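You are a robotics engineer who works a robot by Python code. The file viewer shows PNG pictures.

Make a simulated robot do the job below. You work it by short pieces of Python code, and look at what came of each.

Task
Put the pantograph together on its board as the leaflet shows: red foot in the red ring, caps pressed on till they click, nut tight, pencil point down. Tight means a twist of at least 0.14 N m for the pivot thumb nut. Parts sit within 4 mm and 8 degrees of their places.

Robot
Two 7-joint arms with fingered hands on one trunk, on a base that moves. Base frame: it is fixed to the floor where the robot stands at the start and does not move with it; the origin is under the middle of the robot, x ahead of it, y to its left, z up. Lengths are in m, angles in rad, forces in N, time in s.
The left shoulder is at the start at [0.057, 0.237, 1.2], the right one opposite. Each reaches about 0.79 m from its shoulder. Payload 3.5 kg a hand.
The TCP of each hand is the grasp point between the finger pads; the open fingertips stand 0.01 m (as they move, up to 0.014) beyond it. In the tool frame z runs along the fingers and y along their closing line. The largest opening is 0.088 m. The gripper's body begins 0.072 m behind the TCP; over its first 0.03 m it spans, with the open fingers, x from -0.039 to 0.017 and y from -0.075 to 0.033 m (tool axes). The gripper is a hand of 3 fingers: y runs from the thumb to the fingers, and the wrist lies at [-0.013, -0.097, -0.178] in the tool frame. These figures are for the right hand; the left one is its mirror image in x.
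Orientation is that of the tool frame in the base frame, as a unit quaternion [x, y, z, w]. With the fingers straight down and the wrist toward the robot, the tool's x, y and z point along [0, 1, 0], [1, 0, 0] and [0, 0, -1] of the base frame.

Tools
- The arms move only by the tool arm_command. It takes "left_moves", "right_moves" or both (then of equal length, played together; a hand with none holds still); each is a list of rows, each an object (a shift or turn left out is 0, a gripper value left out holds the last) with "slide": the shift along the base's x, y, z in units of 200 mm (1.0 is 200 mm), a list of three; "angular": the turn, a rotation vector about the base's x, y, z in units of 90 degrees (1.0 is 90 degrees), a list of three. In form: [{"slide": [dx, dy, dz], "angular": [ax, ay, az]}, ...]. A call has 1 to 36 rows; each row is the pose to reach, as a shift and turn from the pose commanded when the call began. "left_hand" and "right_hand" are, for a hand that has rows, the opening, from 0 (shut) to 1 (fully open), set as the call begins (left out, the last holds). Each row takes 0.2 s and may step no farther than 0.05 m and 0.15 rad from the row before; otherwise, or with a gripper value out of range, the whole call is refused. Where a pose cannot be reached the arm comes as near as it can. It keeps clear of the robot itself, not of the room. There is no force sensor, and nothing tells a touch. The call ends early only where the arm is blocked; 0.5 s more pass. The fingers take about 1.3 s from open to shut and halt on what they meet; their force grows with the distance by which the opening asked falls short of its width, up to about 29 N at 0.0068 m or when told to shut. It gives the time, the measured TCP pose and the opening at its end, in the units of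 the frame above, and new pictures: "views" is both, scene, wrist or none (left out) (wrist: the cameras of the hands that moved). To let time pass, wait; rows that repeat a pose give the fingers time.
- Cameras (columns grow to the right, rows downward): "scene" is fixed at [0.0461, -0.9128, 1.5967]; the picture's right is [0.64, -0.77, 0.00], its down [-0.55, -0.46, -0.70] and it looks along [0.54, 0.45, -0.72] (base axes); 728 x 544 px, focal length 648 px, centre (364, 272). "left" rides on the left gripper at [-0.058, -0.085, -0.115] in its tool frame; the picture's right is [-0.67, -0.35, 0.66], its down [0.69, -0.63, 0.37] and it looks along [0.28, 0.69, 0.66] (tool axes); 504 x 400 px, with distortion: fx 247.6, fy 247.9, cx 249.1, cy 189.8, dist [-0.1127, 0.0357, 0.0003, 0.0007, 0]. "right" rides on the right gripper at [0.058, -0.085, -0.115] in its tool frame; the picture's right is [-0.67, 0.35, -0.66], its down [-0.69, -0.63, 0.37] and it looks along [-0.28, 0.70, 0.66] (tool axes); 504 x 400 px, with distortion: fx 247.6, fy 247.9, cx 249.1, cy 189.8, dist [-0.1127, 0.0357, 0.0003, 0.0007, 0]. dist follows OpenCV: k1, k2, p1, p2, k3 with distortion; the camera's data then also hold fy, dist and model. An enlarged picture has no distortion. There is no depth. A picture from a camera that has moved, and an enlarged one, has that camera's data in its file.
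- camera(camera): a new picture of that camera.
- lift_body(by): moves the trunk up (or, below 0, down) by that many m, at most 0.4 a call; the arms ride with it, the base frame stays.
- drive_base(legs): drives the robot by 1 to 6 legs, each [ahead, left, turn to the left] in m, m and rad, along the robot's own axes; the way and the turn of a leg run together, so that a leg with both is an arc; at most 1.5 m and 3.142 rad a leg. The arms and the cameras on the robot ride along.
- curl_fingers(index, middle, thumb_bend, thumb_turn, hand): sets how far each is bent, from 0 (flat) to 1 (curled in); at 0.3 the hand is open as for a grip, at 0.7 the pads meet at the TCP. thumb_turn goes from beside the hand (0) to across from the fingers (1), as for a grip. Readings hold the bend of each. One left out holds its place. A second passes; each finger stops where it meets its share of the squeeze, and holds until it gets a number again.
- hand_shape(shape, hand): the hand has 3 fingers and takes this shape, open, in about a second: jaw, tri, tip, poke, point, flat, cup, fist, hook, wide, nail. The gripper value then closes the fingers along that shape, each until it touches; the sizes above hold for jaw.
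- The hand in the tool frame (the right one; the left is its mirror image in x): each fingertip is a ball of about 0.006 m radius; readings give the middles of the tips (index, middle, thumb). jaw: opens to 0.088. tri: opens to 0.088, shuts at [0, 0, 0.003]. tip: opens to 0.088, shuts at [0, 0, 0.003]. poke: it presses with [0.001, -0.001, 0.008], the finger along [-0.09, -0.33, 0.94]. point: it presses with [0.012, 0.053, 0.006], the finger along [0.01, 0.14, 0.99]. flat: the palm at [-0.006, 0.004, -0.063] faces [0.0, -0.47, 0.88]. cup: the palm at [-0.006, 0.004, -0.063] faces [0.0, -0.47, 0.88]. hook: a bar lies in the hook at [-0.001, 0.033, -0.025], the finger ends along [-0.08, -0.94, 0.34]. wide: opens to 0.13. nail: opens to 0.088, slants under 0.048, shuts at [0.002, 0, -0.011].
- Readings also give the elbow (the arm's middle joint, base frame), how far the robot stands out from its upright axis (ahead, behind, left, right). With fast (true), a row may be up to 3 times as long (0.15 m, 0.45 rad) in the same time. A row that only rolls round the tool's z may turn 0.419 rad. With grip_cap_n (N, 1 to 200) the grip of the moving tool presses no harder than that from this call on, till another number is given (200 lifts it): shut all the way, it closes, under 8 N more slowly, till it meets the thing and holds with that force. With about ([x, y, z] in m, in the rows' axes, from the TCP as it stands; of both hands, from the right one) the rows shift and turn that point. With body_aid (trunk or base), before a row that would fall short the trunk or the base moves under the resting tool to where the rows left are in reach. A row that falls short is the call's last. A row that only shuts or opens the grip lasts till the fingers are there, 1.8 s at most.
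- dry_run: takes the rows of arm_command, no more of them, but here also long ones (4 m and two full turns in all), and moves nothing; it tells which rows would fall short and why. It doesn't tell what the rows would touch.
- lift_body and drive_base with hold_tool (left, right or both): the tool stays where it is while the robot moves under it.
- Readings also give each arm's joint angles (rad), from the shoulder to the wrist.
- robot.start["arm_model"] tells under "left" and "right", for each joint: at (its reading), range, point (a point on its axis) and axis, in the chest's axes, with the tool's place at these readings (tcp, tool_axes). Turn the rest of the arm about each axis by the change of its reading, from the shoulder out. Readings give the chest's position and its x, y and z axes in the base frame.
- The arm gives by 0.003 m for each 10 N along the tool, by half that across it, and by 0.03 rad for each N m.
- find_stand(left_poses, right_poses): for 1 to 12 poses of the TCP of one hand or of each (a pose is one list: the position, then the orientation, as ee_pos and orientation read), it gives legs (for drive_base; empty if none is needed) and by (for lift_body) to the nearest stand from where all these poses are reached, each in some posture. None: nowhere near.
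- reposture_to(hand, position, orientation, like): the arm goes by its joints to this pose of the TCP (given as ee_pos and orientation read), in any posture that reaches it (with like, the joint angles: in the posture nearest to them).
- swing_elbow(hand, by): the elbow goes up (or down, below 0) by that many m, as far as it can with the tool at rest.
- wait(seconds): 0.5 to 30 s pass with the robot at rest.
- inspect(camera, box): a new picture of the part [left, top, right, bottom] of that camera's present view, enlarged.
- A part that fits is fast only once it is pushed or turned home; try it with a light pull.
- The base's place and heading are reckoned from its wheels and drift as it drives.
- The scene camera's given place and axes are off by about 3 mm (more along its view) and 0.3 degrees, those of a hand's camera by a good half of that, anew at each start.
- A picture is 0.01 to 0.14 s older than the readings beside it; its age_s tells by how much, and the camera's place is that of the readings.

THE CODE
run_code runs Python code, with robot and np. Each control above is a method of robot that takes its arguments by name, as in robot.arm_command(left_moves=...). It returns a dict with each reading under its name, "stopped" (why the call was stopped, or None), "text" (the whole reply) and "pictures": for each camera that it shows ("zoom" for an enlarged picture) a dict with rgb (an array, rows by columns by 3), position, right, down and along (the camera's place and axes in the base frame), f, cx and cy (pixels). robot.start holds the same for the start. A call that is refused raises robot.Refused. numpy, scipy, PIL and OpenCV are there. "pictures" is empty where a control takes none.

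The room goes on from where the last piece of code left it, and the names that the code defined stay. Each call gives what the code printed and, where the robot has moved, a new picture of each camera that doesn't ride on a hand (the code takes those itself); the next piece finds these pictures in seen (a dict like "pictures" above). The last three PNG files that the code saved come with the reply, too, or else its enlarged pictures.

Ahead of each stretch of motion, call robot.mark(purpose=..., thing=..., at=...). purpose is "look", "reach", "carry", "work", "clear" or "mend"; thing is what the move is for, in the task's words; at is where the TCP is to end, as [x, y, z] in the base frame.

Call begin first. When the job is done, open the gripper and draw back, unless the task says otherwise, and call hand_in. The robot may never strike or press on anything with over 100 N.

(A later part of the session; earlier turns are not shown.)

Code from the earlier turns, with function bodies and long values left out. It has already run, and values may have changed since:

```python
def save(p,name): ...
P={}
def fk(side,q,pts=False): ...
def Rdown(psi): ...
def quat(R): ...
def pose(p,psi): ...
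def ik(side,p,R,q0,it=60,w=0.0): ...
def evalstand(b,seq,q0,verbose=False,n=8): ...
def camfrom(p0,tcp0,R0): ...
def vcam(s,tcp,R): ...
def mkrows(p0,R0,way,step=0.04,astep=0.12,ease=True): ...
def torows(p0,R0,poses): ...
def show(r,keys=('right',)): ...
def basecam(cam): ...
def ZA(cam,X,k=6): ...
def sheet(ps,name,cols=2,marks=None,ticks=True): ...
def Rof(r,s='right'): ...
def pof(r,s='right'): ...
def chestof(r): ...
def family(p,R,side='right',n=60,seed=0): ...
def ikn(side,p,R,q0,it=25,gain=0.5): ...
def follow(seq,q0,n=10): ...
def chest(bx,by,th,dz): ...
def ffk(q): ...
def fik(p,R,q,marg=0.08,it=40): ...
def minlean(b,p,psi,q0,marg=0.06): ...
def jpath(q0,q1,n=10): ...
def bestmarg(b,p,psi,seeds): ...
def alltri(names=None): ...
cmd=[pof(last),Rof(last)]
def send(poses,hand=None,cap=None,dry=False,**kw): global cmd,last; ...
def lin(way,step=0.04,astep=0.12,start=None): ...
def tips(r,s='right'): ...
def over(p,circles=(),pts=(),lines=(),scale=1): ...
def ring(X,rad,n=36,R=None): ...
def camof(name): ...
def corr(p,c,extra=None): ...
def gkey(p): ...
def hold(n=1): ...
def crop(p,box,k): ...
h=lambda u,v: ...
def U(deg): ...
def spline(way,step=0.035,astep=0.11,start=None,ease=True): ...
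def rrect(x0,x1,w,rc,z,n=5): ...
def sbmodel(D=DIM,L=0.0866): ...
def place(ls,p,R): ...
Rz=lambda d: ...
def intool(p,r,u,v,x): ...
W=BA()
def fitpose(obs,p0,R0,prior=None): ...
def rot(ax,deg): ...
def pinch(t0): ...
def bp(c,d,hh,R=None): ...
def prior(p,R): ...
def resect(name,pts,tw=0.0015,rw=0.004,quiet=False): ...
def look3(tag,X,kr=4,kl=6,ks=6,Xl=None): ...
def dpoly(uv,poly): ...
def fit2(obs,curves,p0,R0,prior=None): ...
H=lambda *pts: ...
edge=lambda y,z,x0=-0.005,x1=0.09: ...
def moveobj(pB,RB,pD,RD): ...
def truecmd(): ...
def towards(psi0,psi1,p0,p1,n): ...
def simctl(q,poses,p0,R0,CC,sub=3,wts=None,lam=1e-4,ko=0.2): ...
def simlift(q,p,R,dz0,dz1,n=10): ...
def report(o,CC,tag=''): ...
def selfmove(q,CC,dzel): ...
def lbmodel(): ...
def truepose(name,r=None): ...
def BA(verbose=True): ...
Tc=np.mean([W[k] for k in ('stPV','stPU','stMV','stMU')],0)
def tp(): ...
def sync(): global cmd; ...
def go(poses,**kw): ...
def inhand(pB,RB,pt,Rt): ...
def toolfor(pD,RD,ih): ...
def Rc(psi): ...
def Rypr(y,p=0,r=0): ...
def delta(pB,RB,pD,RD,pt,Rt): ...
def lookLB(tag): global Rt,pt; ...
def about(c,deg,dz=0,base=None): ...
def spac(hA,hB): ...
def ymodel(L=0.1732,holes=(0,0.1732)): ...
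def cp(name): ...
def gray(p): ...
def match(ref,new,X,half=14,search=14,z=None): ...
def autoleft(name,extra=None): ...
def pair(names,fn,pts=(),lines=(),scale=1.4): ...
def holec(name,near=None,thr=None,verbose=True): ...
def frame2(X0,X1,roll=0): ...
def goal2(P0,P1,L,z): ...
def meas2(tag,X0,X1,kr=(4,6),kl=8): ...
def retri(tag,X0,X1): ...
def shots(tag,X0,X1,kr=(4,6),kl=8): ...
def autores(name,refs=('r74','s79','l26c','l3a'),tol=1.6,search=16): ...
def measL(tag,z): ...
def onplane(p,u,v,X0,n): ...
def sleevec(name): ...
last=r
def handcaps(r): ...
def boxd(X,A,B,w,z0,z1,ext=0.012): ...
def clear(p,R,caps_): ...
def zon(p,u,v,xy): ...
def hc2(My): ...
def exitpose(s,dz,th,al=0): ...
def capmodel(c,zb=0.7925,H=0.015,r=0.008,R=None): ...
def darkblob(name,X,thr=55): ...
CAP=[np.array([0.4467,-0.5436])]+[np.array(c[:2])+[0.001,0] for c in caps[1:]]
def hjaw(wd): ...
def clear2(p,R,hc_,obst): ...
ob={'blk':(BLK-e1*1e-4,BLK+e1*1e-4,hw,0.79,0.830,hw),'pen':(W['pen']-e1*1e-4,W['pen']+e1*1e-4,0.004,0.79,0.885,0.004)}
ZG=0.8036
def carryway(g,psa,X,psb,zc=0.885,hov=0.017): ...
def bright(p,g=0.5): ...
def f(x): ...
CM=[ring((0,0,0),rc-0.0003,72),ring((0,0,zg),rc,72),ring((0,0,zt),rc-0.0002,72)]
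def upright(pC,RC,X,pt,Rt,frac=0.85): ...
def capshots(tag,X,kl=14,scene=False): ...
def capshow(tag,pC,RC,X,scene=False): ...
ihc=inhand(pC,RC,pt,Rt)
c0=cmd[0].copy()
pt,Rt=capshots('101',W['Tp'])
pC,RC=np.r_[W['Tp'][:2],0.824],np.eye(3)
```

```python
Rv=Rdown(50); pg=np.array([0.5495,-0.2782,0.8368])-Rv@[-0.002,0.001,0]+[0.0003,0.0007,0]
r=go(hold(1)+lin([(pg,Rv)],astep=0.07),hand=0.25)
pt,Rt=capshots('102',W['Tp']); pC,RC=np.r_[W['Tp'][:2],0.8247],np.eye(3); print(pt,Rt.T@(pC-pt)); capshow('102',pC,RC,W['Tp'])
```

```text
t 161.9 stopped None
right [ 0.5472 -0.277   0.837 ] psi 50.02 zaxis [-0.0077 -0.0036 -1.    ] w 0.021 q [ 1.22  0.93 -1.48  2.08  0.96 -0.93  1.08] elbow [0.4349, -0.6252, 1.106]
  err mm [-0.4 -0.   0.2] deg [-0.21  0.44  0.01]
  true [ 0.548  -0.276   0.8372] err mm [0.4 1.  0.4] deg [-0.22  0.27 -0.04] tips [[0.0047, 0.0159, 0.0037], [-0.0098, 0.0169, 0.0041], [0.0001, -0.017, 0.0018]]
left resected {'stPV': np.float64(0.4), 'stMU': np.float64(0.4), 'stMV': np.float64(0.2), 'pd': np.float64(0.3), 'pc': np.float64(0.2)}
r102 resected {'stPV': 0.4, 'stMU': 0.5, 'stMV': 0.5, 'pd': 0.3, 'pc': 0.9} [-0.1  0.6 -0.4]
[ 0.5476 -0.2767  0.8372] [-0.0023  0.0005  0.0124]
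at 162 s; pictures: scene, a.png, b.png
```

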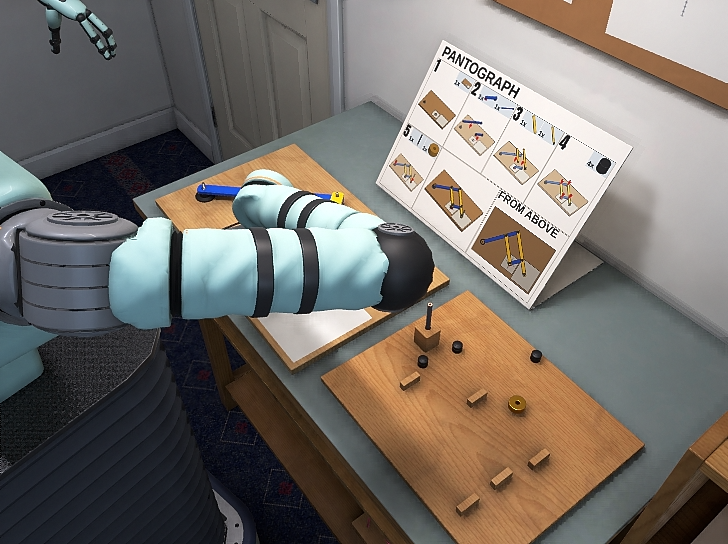

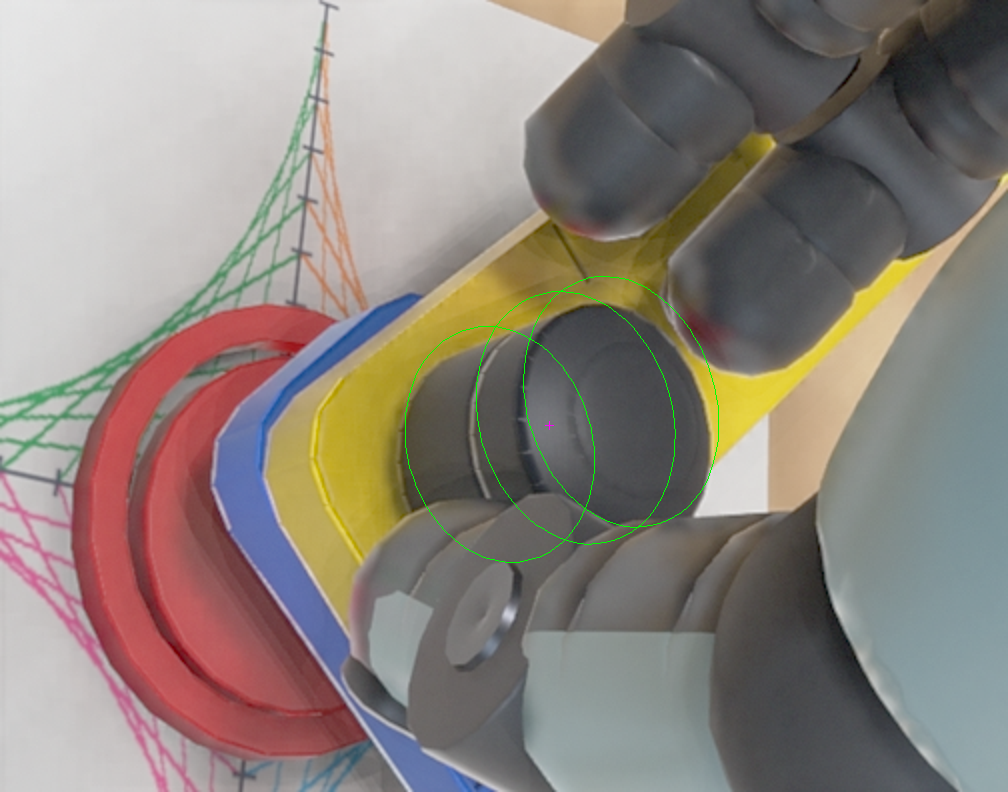

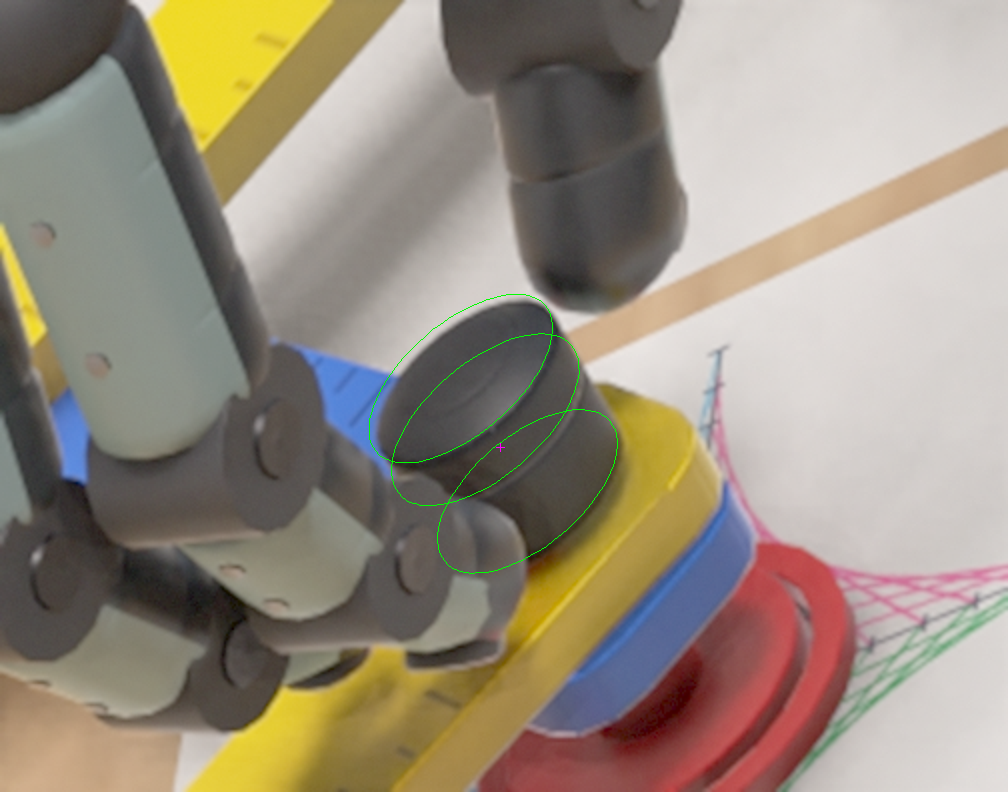

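```python
pC,RC=fit2([],[('r102c',CM[0],H((401,440),(415,385),(405,490))),('r102c',CM[1],H((472,430),(480,370),(485,490))),('r102c',CM[2],H((525,420),(535,350),(560,315),(610,303),(670,335),(705,400),(710,460),(697,510))),
   ('l102c',CM[0],H((620,455),(600,505),(560,545))),('l102c',CM[1],H((580,390),(555,440),(515,480))),('l102c',CM[2],H((530,300),(470,315),(420,350),(380,410),(385,455),(555,330),(530,390),(480,437)))],pC,np.eye(3))
print('tilt',np.degrees(RC[:2,2]),'in tool',Rt.T@(pC-pt)); capshow('102',pC,RC,W['Tp'])
```

```text
res [-1.3  0.2 -0.9 -0.6  0.2 -0.1 -2.8 -2.  -0.7 -0.6  0.6  0.5  0.1  0.7  0.3  1.6  1.2  1.2  2.2  2.4  0.8 -0.3  0.2 -1.2 -3.5  1.1  0.3 -0.7]
pose [ 0.5498 -0.2789  0.8233] yaw,pitch,roll [0.2  0.96 0.88]
tilt [ 0.9619 -0.8741] in tool [-0.0031 -0.0002  0.0139]
at 162 s; pictures: a.png, b.png
```

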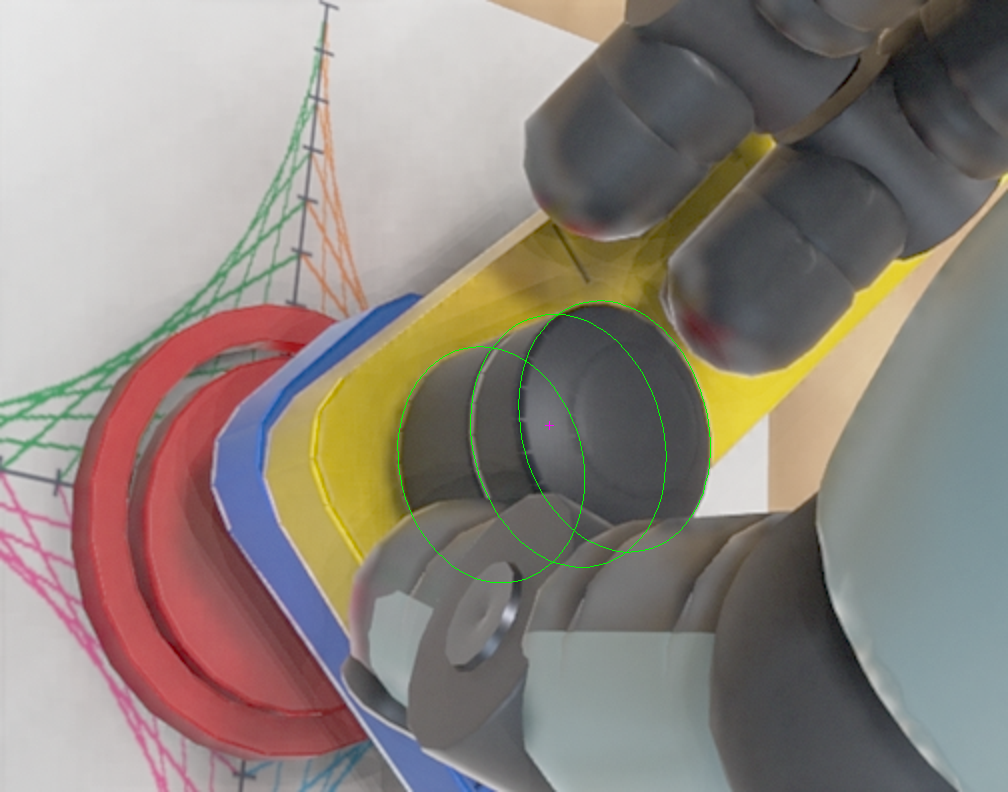

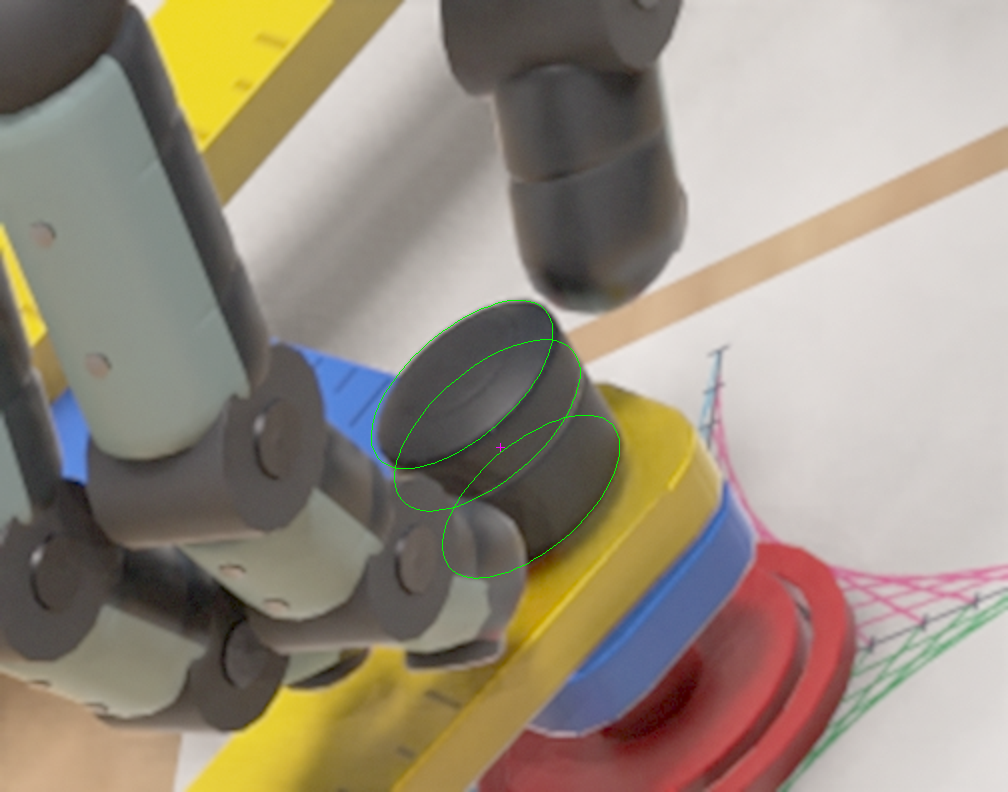

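```python
XC=np.array([0.5498,-0.2786,0.8365]); ptop=XC-Rv@[-0.002,0.001,0]+[0.0002,0.0003,0]
robot.mark(purpose='work',thing='first cap',at=[float(ptop[0]),float(ptop[1]),0.844])
r=go([(ptop+[0,0,0.013],Rv)])
r=go(hold(1),hand=0.0,cap=200)
pt,Rt=capshots('103',W['Tp']); print(pt,Rt.T@(XC-pt)); capshow('103',pC,RC,W['Tp'])
```

```text
t 162.5 stopped None
right [ 0.5475 -0.2783  0.8502] psi 50.01 zaxis [-0.0065 -0.0061 -1.    ] w 0.021 q [ 1.25  0.95 -1.47  2.1   1.   -0.94  1.08] elbow [0.4332, -0.6283, 1.1181]
  err mm [-0.3 -0.5  0.7] deg [-0.35  0.37  0.01]
  true [ 0.5489 -0.2783  0.8503] err mm [ 1.1 -0.5  0.8] deg [-0.31  0.17  0.06] tips [[0.0047, 0.0159, 0.0037], [-0.0098, 0.0169, 0.0041], [0.0001, -0.017, 0.0018]]
t 164.0 stopped None
right [ 0.5478 -0.2781  0.8501] psi 50.01 zaxis [-0.0065 -0.0061 -1.    ] w 0.0 q [ 1.25  0.95 -1.47  2.1   1.   -0.94  1.08] elbow [0.4332, -0.6283, 1.1181]
  err mm [-0.  -0.3  0.6] deg [-0.35  0.37  0.01]
  true [ 0.5492 -0.2782  0.85  ] err mm [ 1.4 -0.4  0.5] deg [-0.32  0.19  0.07] tips [[0.0032, 0.0032, 0.0026], [-0.0092, 0.0002, 0.0034], [-0.0008, -0.003, 0.0019]]
left resected {'stPV': np.float64(0.2), 'stMU': np.float64(0.1), 'stMV': np.float64(0.2), 'pd': np.float64(0.2), 'pc': np.float64(0.2)}
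r103 resected {'stPV': 1.0, 'stMU': 1.1, 'stMV': 0.6, 'pd': 0.2, 'pc': 0.8} [-0.  -0.1 -0.5]
[ 0.5487 -0.2783  0.8503] [-0.001   0.0006  0.0138]
at 164 s; pictures: scene, a.png, b.png
```

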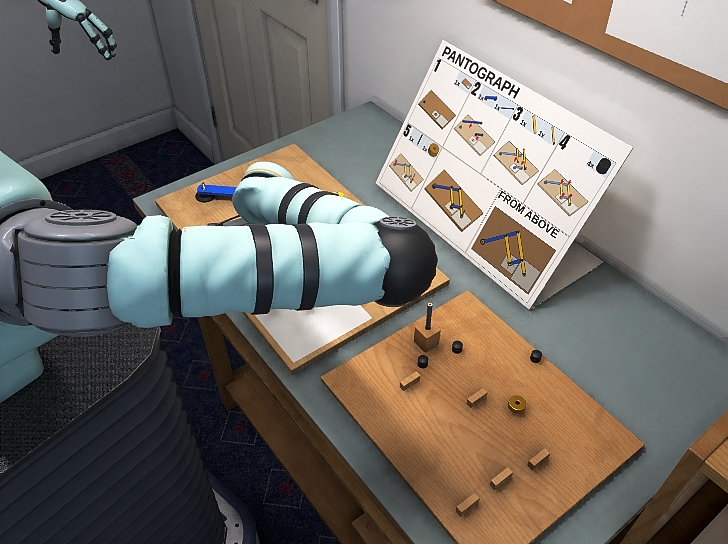

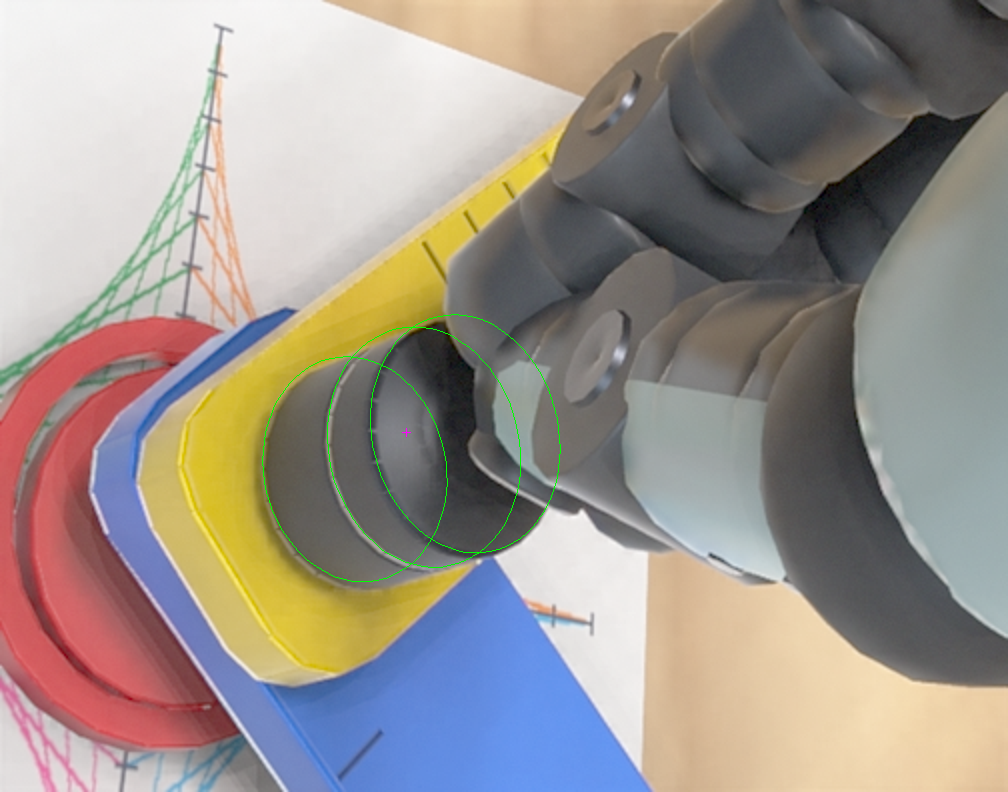

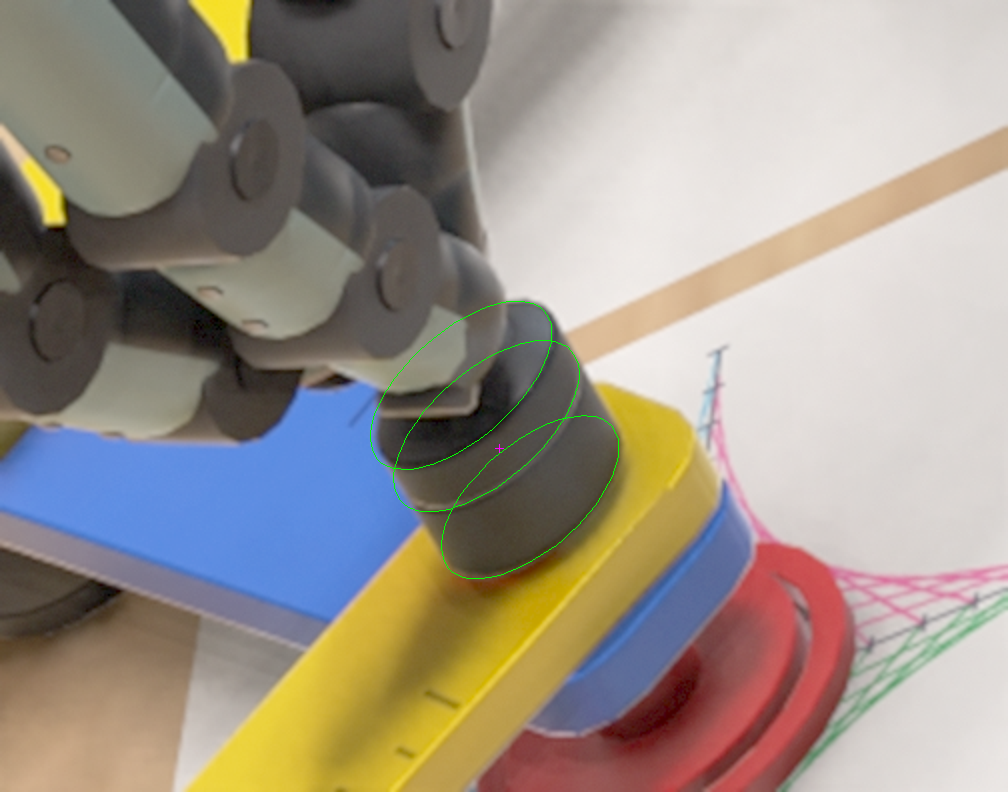

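```python
c0=cmd[0].copy()
r=go([(np.r_[c0[:2],z],Rv) for z in (0.8455,0.8425,0.8395,0.837)])
pt,Rt=capshots('104',W['Tp']); print(pt,cmd[0]); capshow('104',pC,RC,W['Tp'])
```

```text
t 165.4 stopped None
right [ 0.5461 -0.2771  0.8443] psi 50.12 zaxis [ 0.0024 -0.0051 -1.    ] w 0.0 q [ 1.23  0.94 -1.47  2.09  0.97 -0.93  1.08] elbow [0.4348, -0.6265, 1.1106]
  err mm [-1.7  0.7  7.3] deg [-0.29 -0.14  0.12]
  true [ 0.5477 -0.2773  0.8442] err mm [-0.1  0.5  7.2] deg [-0.21 -0.05  0.08] tips [[0.0044, -0.001, 0.0011], [-0.01, -0.0009, 0.0006], [-0.0017, 0.0024, -0.0003]]
left resected {'stPV': np.float64(0.5), 'stMU': np.float64(0.1), 'stMV': np.float64(0.5), 'pd': np.float64(0.2), 'pc': np.float64(0.2)}
r104 resected {'stPV': 1.0, 'stMU': 0.8, 'stMV': 0.7, 'pd': 0.2, 'pc': 0.7} [ 0.2 -0.5  0.3]
[ 0.548  -0.2765  0.8444] [ 0.5478 -0.2778  0.837 ]
at 165 s; pictures: scene, a.png, b.png
```

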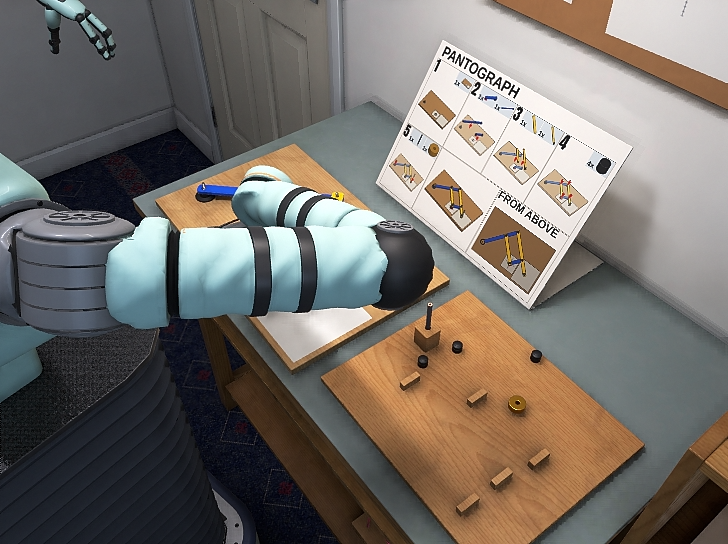

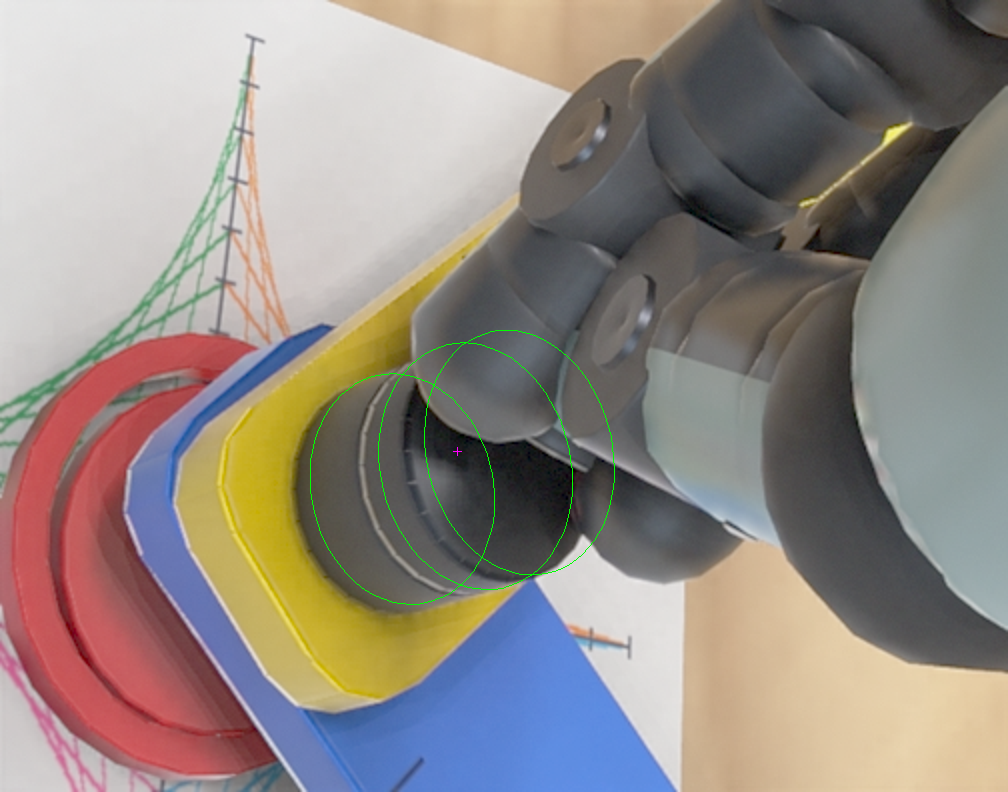

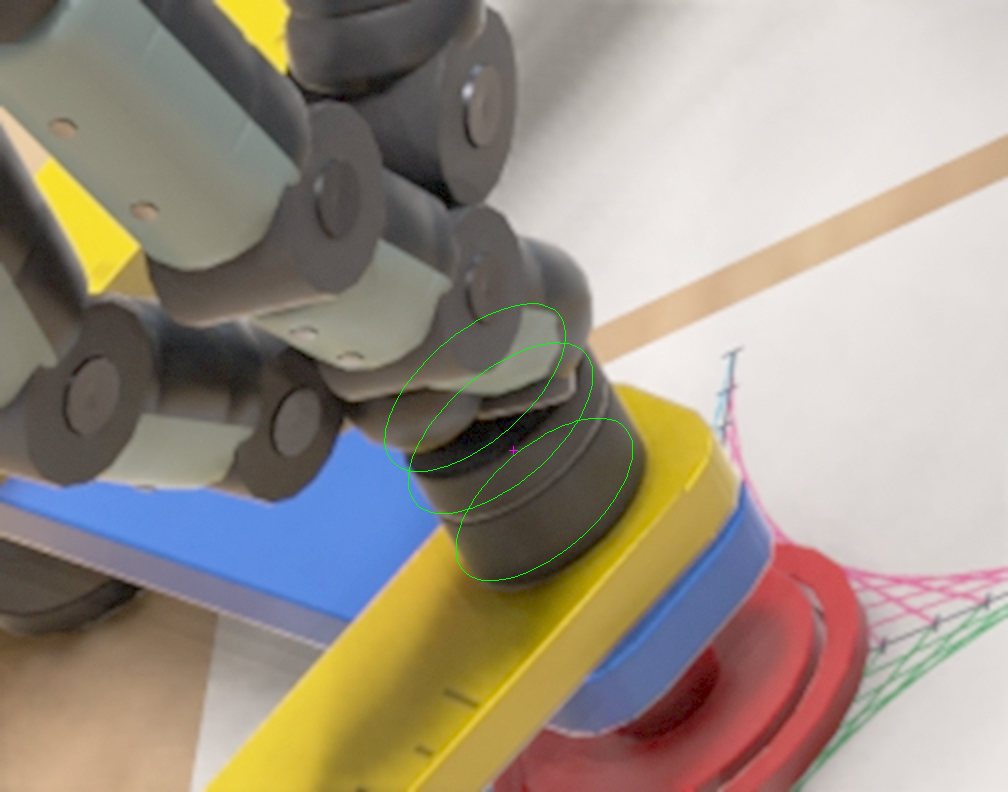

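```python
pq=np.r_[c0[:2],0]+[-0.0003,0.0004,0]
r=go([(pq+[0,0,z],Rv) for z in (0.846,0.848,0.847,0.840,0.8332)],hand=0.27,cap=6)
pt,Rt=capshots('105',W['Tp']); pC=np.array([0.5497,-0.2784,0.8220]); RC=np.eye(3); print(pt,Rt.T@(pC-pt)); capshow('105',pC,RC,W['Tp'])
```

```text
t 166.8 stopped None
right [ 0.5457 -0.2768  0.833 ] psi 50.12 zaxis [-0.0039 -0.005  -1.    ] w 0.0237 q [ 1.23  0.93 -1.49  2.08  0.94 -0.92  1.09] elbow [0.4376, -0.6248, 1.1043]
  err mm [-1.8  0.6 -0.2] deg [-0.28  0.23  0.12]
  true [ 0.546  -0.2773  0.8347] err mm [-1.6  0.1  1.5] deg [-0.27  0.08  0.01] tips [[0.0056, 0.0168, 0.0034], [-0.0091, 0.0177, 0.0033], [0.0005, -0.0194, 0.0015]]
left resected {'stPV': np.float64(0.1), 'stMU': np.float64(0.2), 'pd': np.float64(0.4), 'pc': np.float64(0.3)}
r105 resected {'stPV': 0.4, 'stMU': 0.8, 'stMV': 0.3, 'pd': 0.7, 'pc': 0.6} [0.1 0.2 0.8]
[ 0.5466 -0.2773  0.8342] [-0.003   0.0012  0.0122]
at 167 s; pictures: scene, a.png, b.png
```

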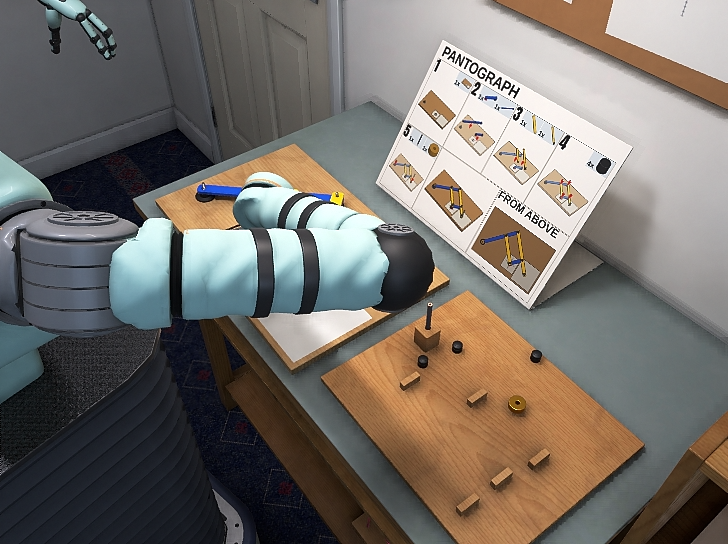

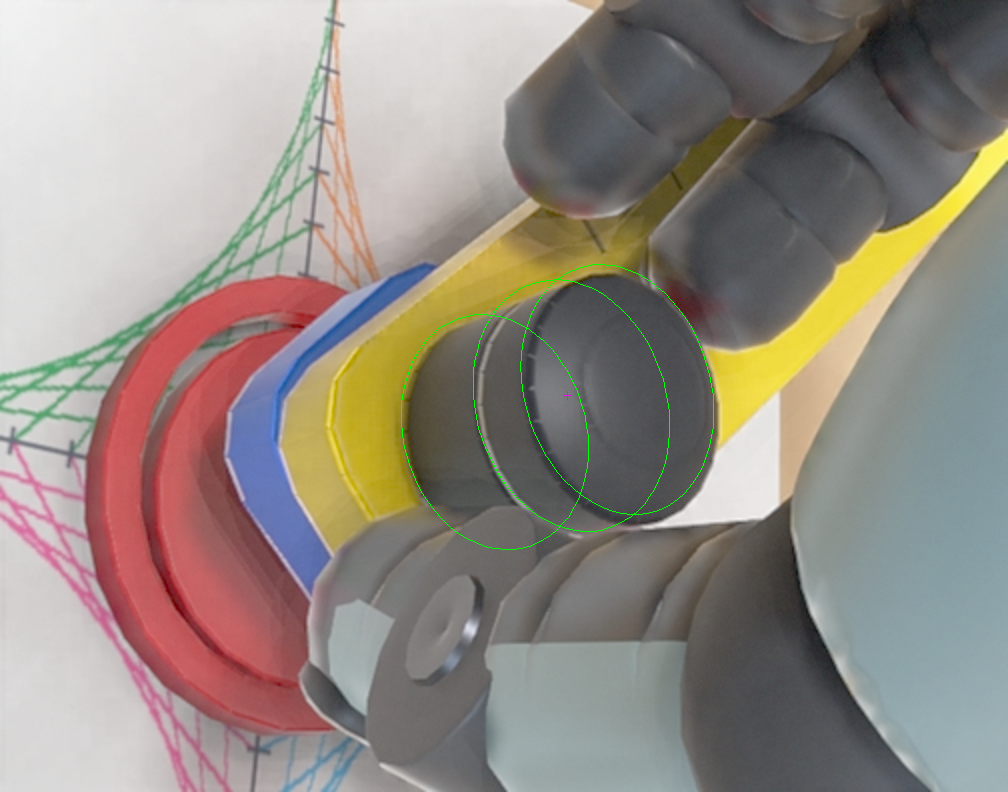

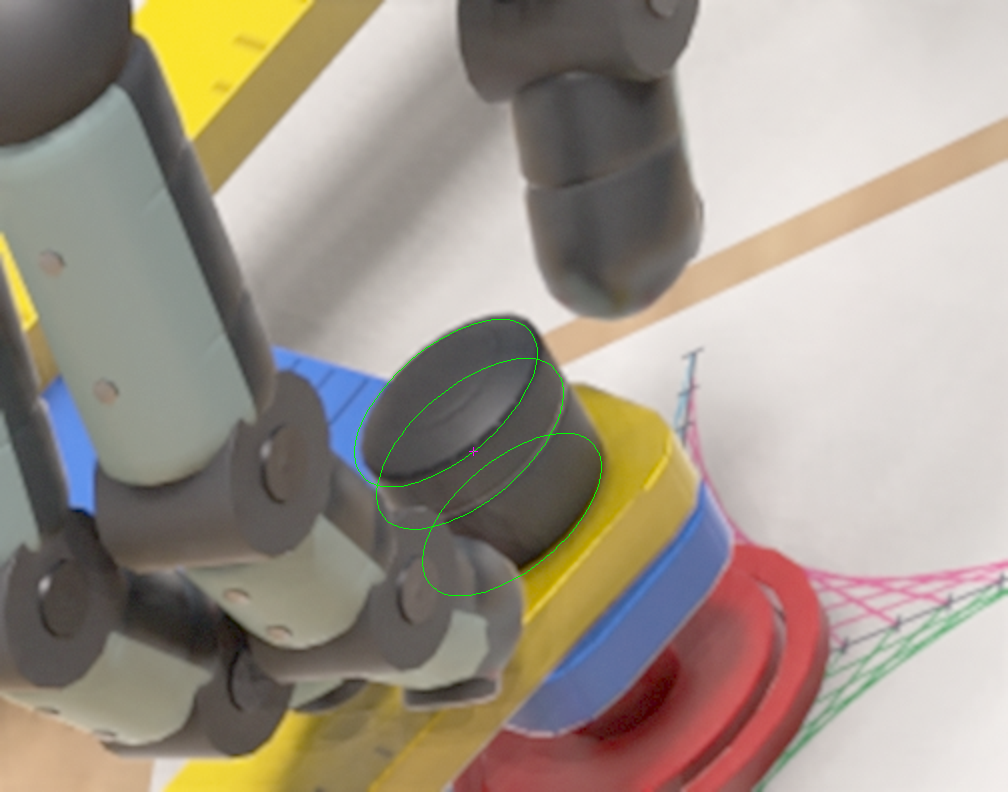

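```python
r=go(hold(1),hand=0.0,cap=6)
P['l106a']=ZA('left',W['Tp']+[0,0,-0.008],12); P['r106a']=ZA('right',W['Tp']+[0,0,-0.012],4)
c0=cmd[0].copy()
r=go([(c0+[0,0,0.003],Rv)])
P['l106b']=ZA('left',W['Tp']+[0,0,-0.008],12); P['r106b']=ZA('right',W['Tp']+[0,0,-0.012],4)
sheet([bright(P[n],0.7) for n in ('l106a','l106b','r106a','r106b')],'a.png')
```

```text
t 167.9 stopped None
right [ 0.5456 -0.2764  0.8331] psi 50.12 zaxis [-0.0039 -0.005  -1.    ] w 0.0095 q [ 1.23  0.93 -1.49  2.08  0.94 -0.92  1.09] elbow [0.4376, -0.6248, 1.1043]
  err mm [-1.9  1.  -0.1] deg [-0.28  0.23  0.12]
  true [ 0.5458 -0.277   0.8347] err mm [-1.7  0.4  1.5] deg [-0.25  0.1   0.01] tips [[0.0054, 0.0077, 0.0038], [-0.0084, 0.0112, 0.0028], [0.0004, -0.0127, 0.0009]]
t 168.5 stopped None
right [ 0.546  -0.279   0.8355] psi 50.12 zaxis [-0.0039 -0.005  -1.    ] w 0.0086 q [ 1.23  0.94 -1.49  2.08  0.95 -0.92  1.09] elbow [0.436, -0.6269, 1.1083]
  err mm [-1.5 -1.6 -0.7] deg [-0.28  0.23  0.12]
  true [ 0.5478 -0.2771  0.8362] err mm [0.3 0.3 0. ] deg [-0.31  0.19  0.13] tips [[0.0054, 0.0077, 0.0038], [-0.0095, 0.0108, 0.0028], [0.0004, -0.0127, 0.0009]]
a.png tile 504 396
at 168 s; pictures: scene, a.png
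```

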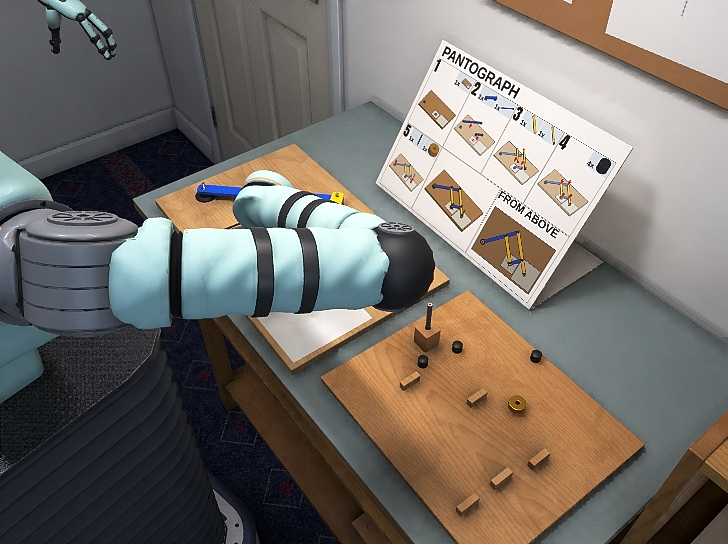

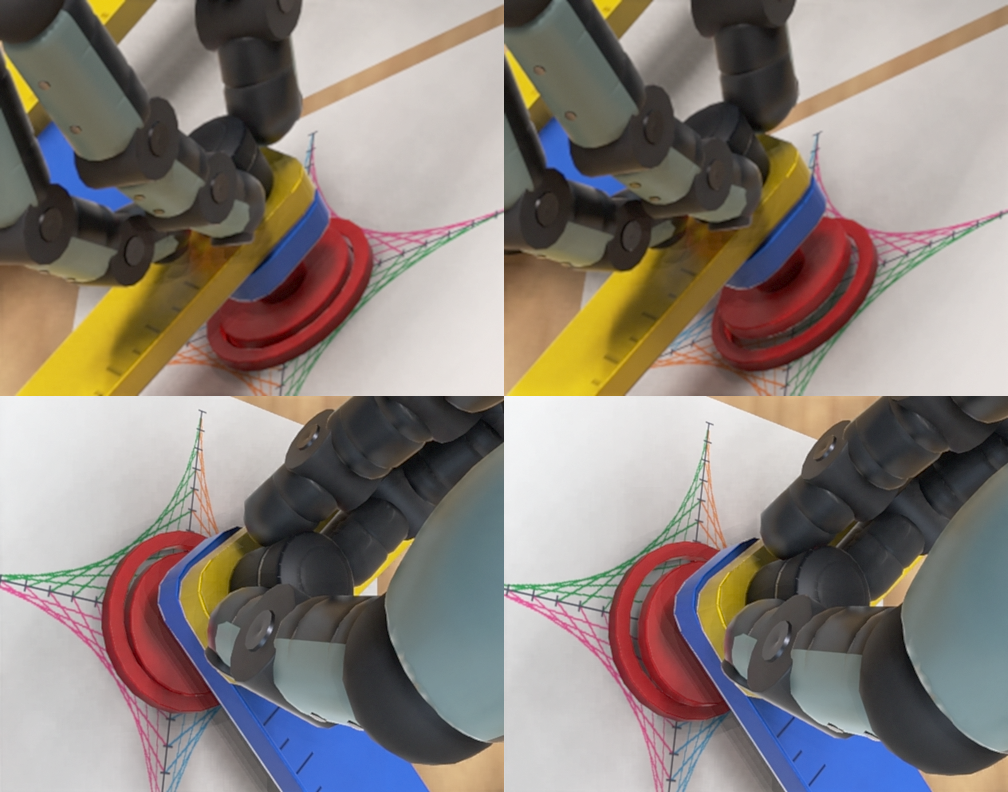

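```python
r=go([(c0+[0,0,-0.0003],Rv)])
P['l107']=ZA('left',W['Tp']+[0,0,-0.008],12); P['r107']=ZA('right',W['Tp']+[0,0,-0.012],4)
sheet([bright(P[n],0.7) for n in ('l107','r107')],'a.png')
q0=np.array(last['right_joint angles']); CC=chestof(last)
def reachway(X,psb,g,psa,zc=0.90,via=None):
    m=(g+X)/2 if via is None else np.array(via)
    return [(np.r_[X[:2],0.858],Rdown(psb),0.018),((m[0],m[1],zc),Rdown(psb+0.55*(psa-psb))),(g+[0,0,0.07],Rdown(psa)),(g+[0,0,0.022],Rdown(psa),0.025)]
def carry2(g,psa,X,psb,zc=0.905,hov=0.016,via=None,up=0.06):
    m=(g+X)/2 if via is None else np.array(via)
    return [(g+[0,0,up],Rdown(psa),0.022),((m[0],m[1],zc),Rdown(psa+0.6*(psb-psa))),(X+[-0.003,-0.015,0.04],Rdown(psb-2)),(X+[0,0,hov],Rdown(psb),0.02)]
def trip(q,st,i,psa,k,psb,psprev,via1=None,via2=None,tag=''):
    g=np.r_[CAP[i],ZG]+Rdown(psa)@[0.0015,0,0]
    w1=reachway(st[0],psprev,g,psa,via=via1); p1=spline(w1,start=st)+[(g,Rdown(psa))]
    o=simctl(q,p1,st[0],st[1],CC); report(o,CC,'reach %d'%i)
    w2=carry2(g,psa,W[k],psb,via=via2); p2=spline(w2,start=p1[-1]); o2=simctl(o[-1][0],p2,g,Rdown(psa),CC); report(o2,CC,' carry %s %d'%(k,psb))
    hj=hjaw(0.03); hj['cap']=(np.array([0,0,0.004]),np.array([0,0,0.003]),0.011)
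    cl=[clear2(p_,R_,hj,ob) for p_,R_ in p1+p2]; print('   clear',{o_:min(c[o_] for c in cl) for o_ in ob},len(p1),len(p2))
    return o2[-1][0],p2[-1]
for psb in (20,35):
    q1,s1=trip(q0,cmd,1,-38,'Cp',psb,50,via1=(0.52,-0.46),via2=(0.545,-0.50))
    q2,s2=trip(q1,s1,2,10,'Ap',psb,psb,via1=(0.63,-0.52),via2=(0.66,-0.48))
    q3,s3=trip(q2,s2,3,10,'Bp',psb,psb,via1=(0.70,-0.5),via2=(0.70,-0.52))
```

```text
t 169.0 stopped None
right [ 0.5464 -0.2776  0.8322] psi 50.12 zaxis [-0.0039 -0.005  -1.    ] w 0.0086 q [ 1.23  0.93 -1.49  2.08  0.94 -0.92  1.09] elbow [0.4366, -0.6261, 1.108]
  err mm [-1.1 -0.2 -0.7] deg [-0.28  0.23  0.12]
  true [ 0.5465 -0.2781  0.8327] err mm [-1.1 -0.8 -0.2] deg [-0.3   0.19 -0.02] tips [[0.0054, 0.0077, 0.0038], [-0.0095, 0.0108, 0.0028], [0.0004, -0.0127, 0.0009]]
a.png tile 504 396
reach 1 end [ 0.92  1.46 -1.43  2.08  0.85 -1.35  2.36] maxerr 0.000 minmarg [1.7  0.91 1.09 0.03 1.81 1.45 0.64] maxstep 0.15 elbow z min 1.12
 carry Cp 20 end [ 1.18  1.04 -1.4   2.07  0.91 -1.17  1.56] maxerr 0.000 minmarg [1.76 0.92 1.15 0.13 1.85 1.47 0.67] maxstep 0.14 elbow z min 1.11
   clear {'blk': (9.1, 'Ip'), 'pen': (8.4, 'Id')} 19 14
reach 2 end [ 0.94  1.51 -1.44  1.74  1.01 -0.38  0.89] maxerr 0.000 minmarg [1.74 0.91 1.1  0.4  1.56 1.67 1.43] maxstep 0.15 elbow z min 1.12
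 carry Ap 20 end [ 1.41  0.47 -1.44  1.39  1.09 -1.12  1.44] maxerr 0.000 minmarg [1.53 0.87 1.09 0.6  1.57 1.66 1.5 ] maxstep 0.12 elbow z min 1.10
   clear {'blk': (16.4, 'cap'), 'pen': (3.1, 'th1')} 12 17
reach 3 end [ 0.88  1.34 -1.24  1.14  2.17 -0.51 -0.35] maxerr 0.000 minmarg [1.53 0.89 1.14 0.77 0.69 1.69 1.54] maxstep 0.23 elbow z min 1.11
 carry Bp 20 end [ 1.4   0.59 -1.45  1.29  1.18 -0.94  1.17] maxerr 0.000 minmarg [1.54 1.   1.11 0.82 0.71 1.86 1.77] maxstep 0.22 elbow z min 1.11
   clear {'blk': (84.4, 'th1'), 'pen': (65.2, 'th2')} 20 18
reach 1 end [ 0.92  1.46 -1.43  2.08  0.85 -1.35  2.36] maxerr 0.000 minmarg [1.7  0.91 1.09 0.03 1.81 1.45 0.64] maxstep 0.15 elbow z min 1.12
 carry Cp 35 end [ 1.2   1.09 -1.43  2.03  0.97 -0.9   1.16] maxerr 0.000 minmarg [1.74 0.89 1.14 0.15 1.84 1.47 0.67] maxstep 0.13 elbow z min 1.12
   clear {'blk': (9.1, 'Ip'), 'pen': (7.5, 'Id')} 19 16
reach 2 end [ 0.95  1.51 -1.46  1.74  1.   -0.37  0.9 ] maxerr 0.000 minmarg [1.72 0.91 1.08 0.44 1.5  1.93 1.82] maxstep 0.12 elbow z min 1.14
 carry Ap 35 end [ 1.42  0.51 -1.47  1.37  1.2  -0.9   1.04] maxerr 0.000 minmarg [1.52 0.91 1.06 0.63 1.48 1.89 1.86] maxstep 0.11 elbow z min 1.11
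   clear {'blk': (16.4, 'cap'), 'pen': (3.7, 'th1')} 12 17
reach 3 end [ 0.89  1.34 -1.27  1.14  2.19 -0.49 -0.37] maxerr 0.000 minmarg [1.51 0.93 1.11 0.8  0.67 1.9  1.88] maxstep 0.19 elbow z min 1.12
 carry Bp 35 end [ 1.41  0.62 -1.48  1.24  1.4  -0.75  0.69] maxerr 0.000 minmarg [1.52 1.02 1.09 0.87 0.69 2.05 2.2 ] maxstep 0.16 elbow z min 1.12
   clear {'blk': (84.9, 'th1'), 'pen': (66.0, 'th2')} 20 18
at 169 s; pictures: scene, a.png
```

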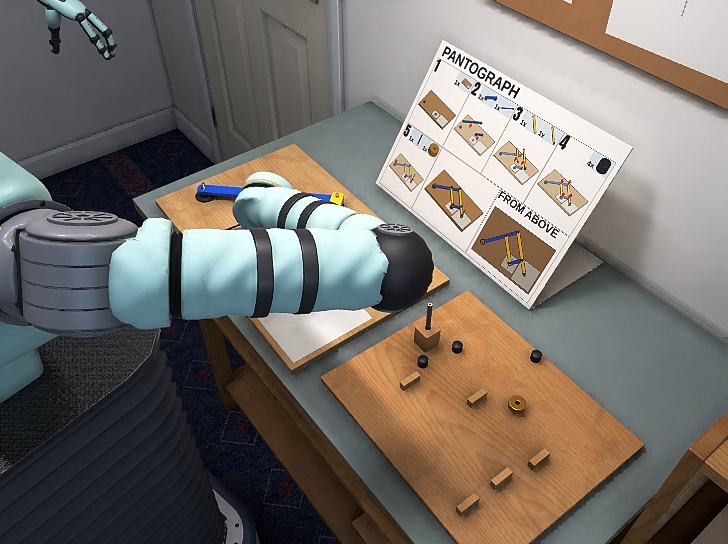

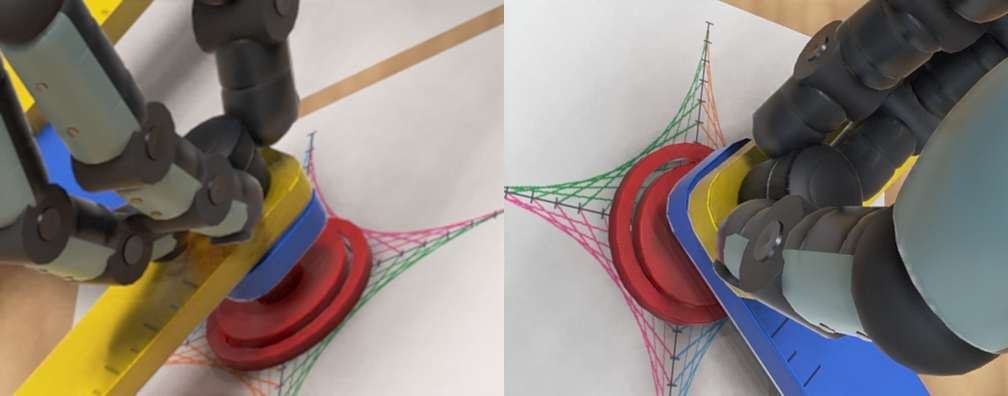

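```python
psa=-38; g=np.r_[CAP[1],ZG]+Rdown(psa)@[0.0012,0,0]
robot.mark(purpose='clear',thing='first cap',at=[float(cmd[0][0]),float(cmd[0][1]),0.858])
r=go(hold(1)+lin([(np.r_[cmd[0][:2],0.858],Rv,0.014)]),hand=0.33)
P['r108']=ZA('right',Tc,2.0); autores('r108'); P['l108']=ZA('left',Tc,6); autoleft('l108'); P['l108w']=ZA('left',(W['Bp']+W['Tp'])/2+[0,-0.01,0],3.8)
save(over(cp('l108w'),pts=[W[k] for k in ('Tp','Ap','Bp','Cp')],scale=2),'b.png')
way=[((0.545,-0.44,0.885),Rdown(8)),(g+[-0.012,0.015,0.065],Rdown(psa+2)),(g+[0,0,0.022],Rdown(psa),0.02)]
ps=spline(way); cl=[clear2(p_,R_,hjaw(0.03),ob) for p_,R_ in ps]; print({o_:min(c[o_] for c in cl) for o_ in ob})
report(simctl(np.array(last['right_joint angles']),ps,cmd[0],cmd[1],chestof(last)),CC)
t=send(ps,dry=True)
if 'every row' in t:
    robot.mark(purpose='reach',thing='second cap',at=[float(v) for v in g])
    r=go(ps)
    P['r109']=ZA('right',np.r_[CAP[1],0.81]+[0.012,0.008,0],2.4)
    save(over(cp('r109'),lines=place(CM,np.r_[CAP[1],0.7925],np.eye(3)),scale=2),'a.png')
```

```text
t 170.9 stopped None
right [ 0.5475 -0.2769  0.8593] psi 50.12 zaxis [-0.0039 -0.005  -1.    ] w 0.0294 q [ 1.28  0.96 -1.48  2.12  1.02 -0.95  1.09] elbow [0.4354, -0.63, 1.1235]
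  err mm [-0.   0.5  1.3] deg [-0.28  0.23  0.12]
  true [ 0.5495 -0.2779  0.8594] err mm [ 2.  -0.5  1.4] deg [-0.33  0.27  0.07] tips [[0.0051, 0.0208, 0.0025], [-0.0105, 0.0214, 0.0029], [0.0005, -0.021, 0.0019]]
r108 resected {'stPV': 0.7, 'stMU': 0.9, 'stMV': 0.3, 'pd': 0.2, 'pc': 0.4} [-0.7 -0.  -0.5]
left resected {'stPV': np.float64(0.1), 'stMU': np.float64(0.5), 'stMV': np.float64(0.8), 'pd': np.float64(0.2), 'pc': np.float64(0.5)}
{'blk': (11.1, 'Id'), 'pen': (12.9, 'Id')}
 end [ 0.94  1.5  -1.39  2.13  0.92 -1.37  2.33] maxerr 0.000 minmarg [1.72 0.96 1.12 0.14 1.86 1.43 0.67] maxstep 0.10 elbow z min 1.13
17 every row is in reach
right fingertips at the last pose, as now bent (base frame): [[0.573, -0.616, 0.823], [0.564, -0.628, 0.823], [0.537, -0.594, 0.824]]
t 174.8 stopped None
right [ 0.5537 -0.6069  0.8263] psi -38.05 zaxis [-0.0053  0.0018 -1.    ] w 0.0292 q [ 0.92  1.5  -1.37  2.12  0.92 -1.38  2.32] elbow [0.3005, -0.7368, 1.1584]
  err mm [-0.7 -0.8  0.7] deg [ 0.11  0.31 -0.05]
  true [ 0.5543 -0.6075  0.8276] err mm [-0.1 -1.4  2. ] deg [-0.06  0.23 -0.13] tips [[0.0051, 0.0208, 0.0025], [-0.0105, 0.0214, 0.0029], [0.0005, -0.021, 0.0019]]
at 175 s; pictures: scene, b.png, a.png
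```

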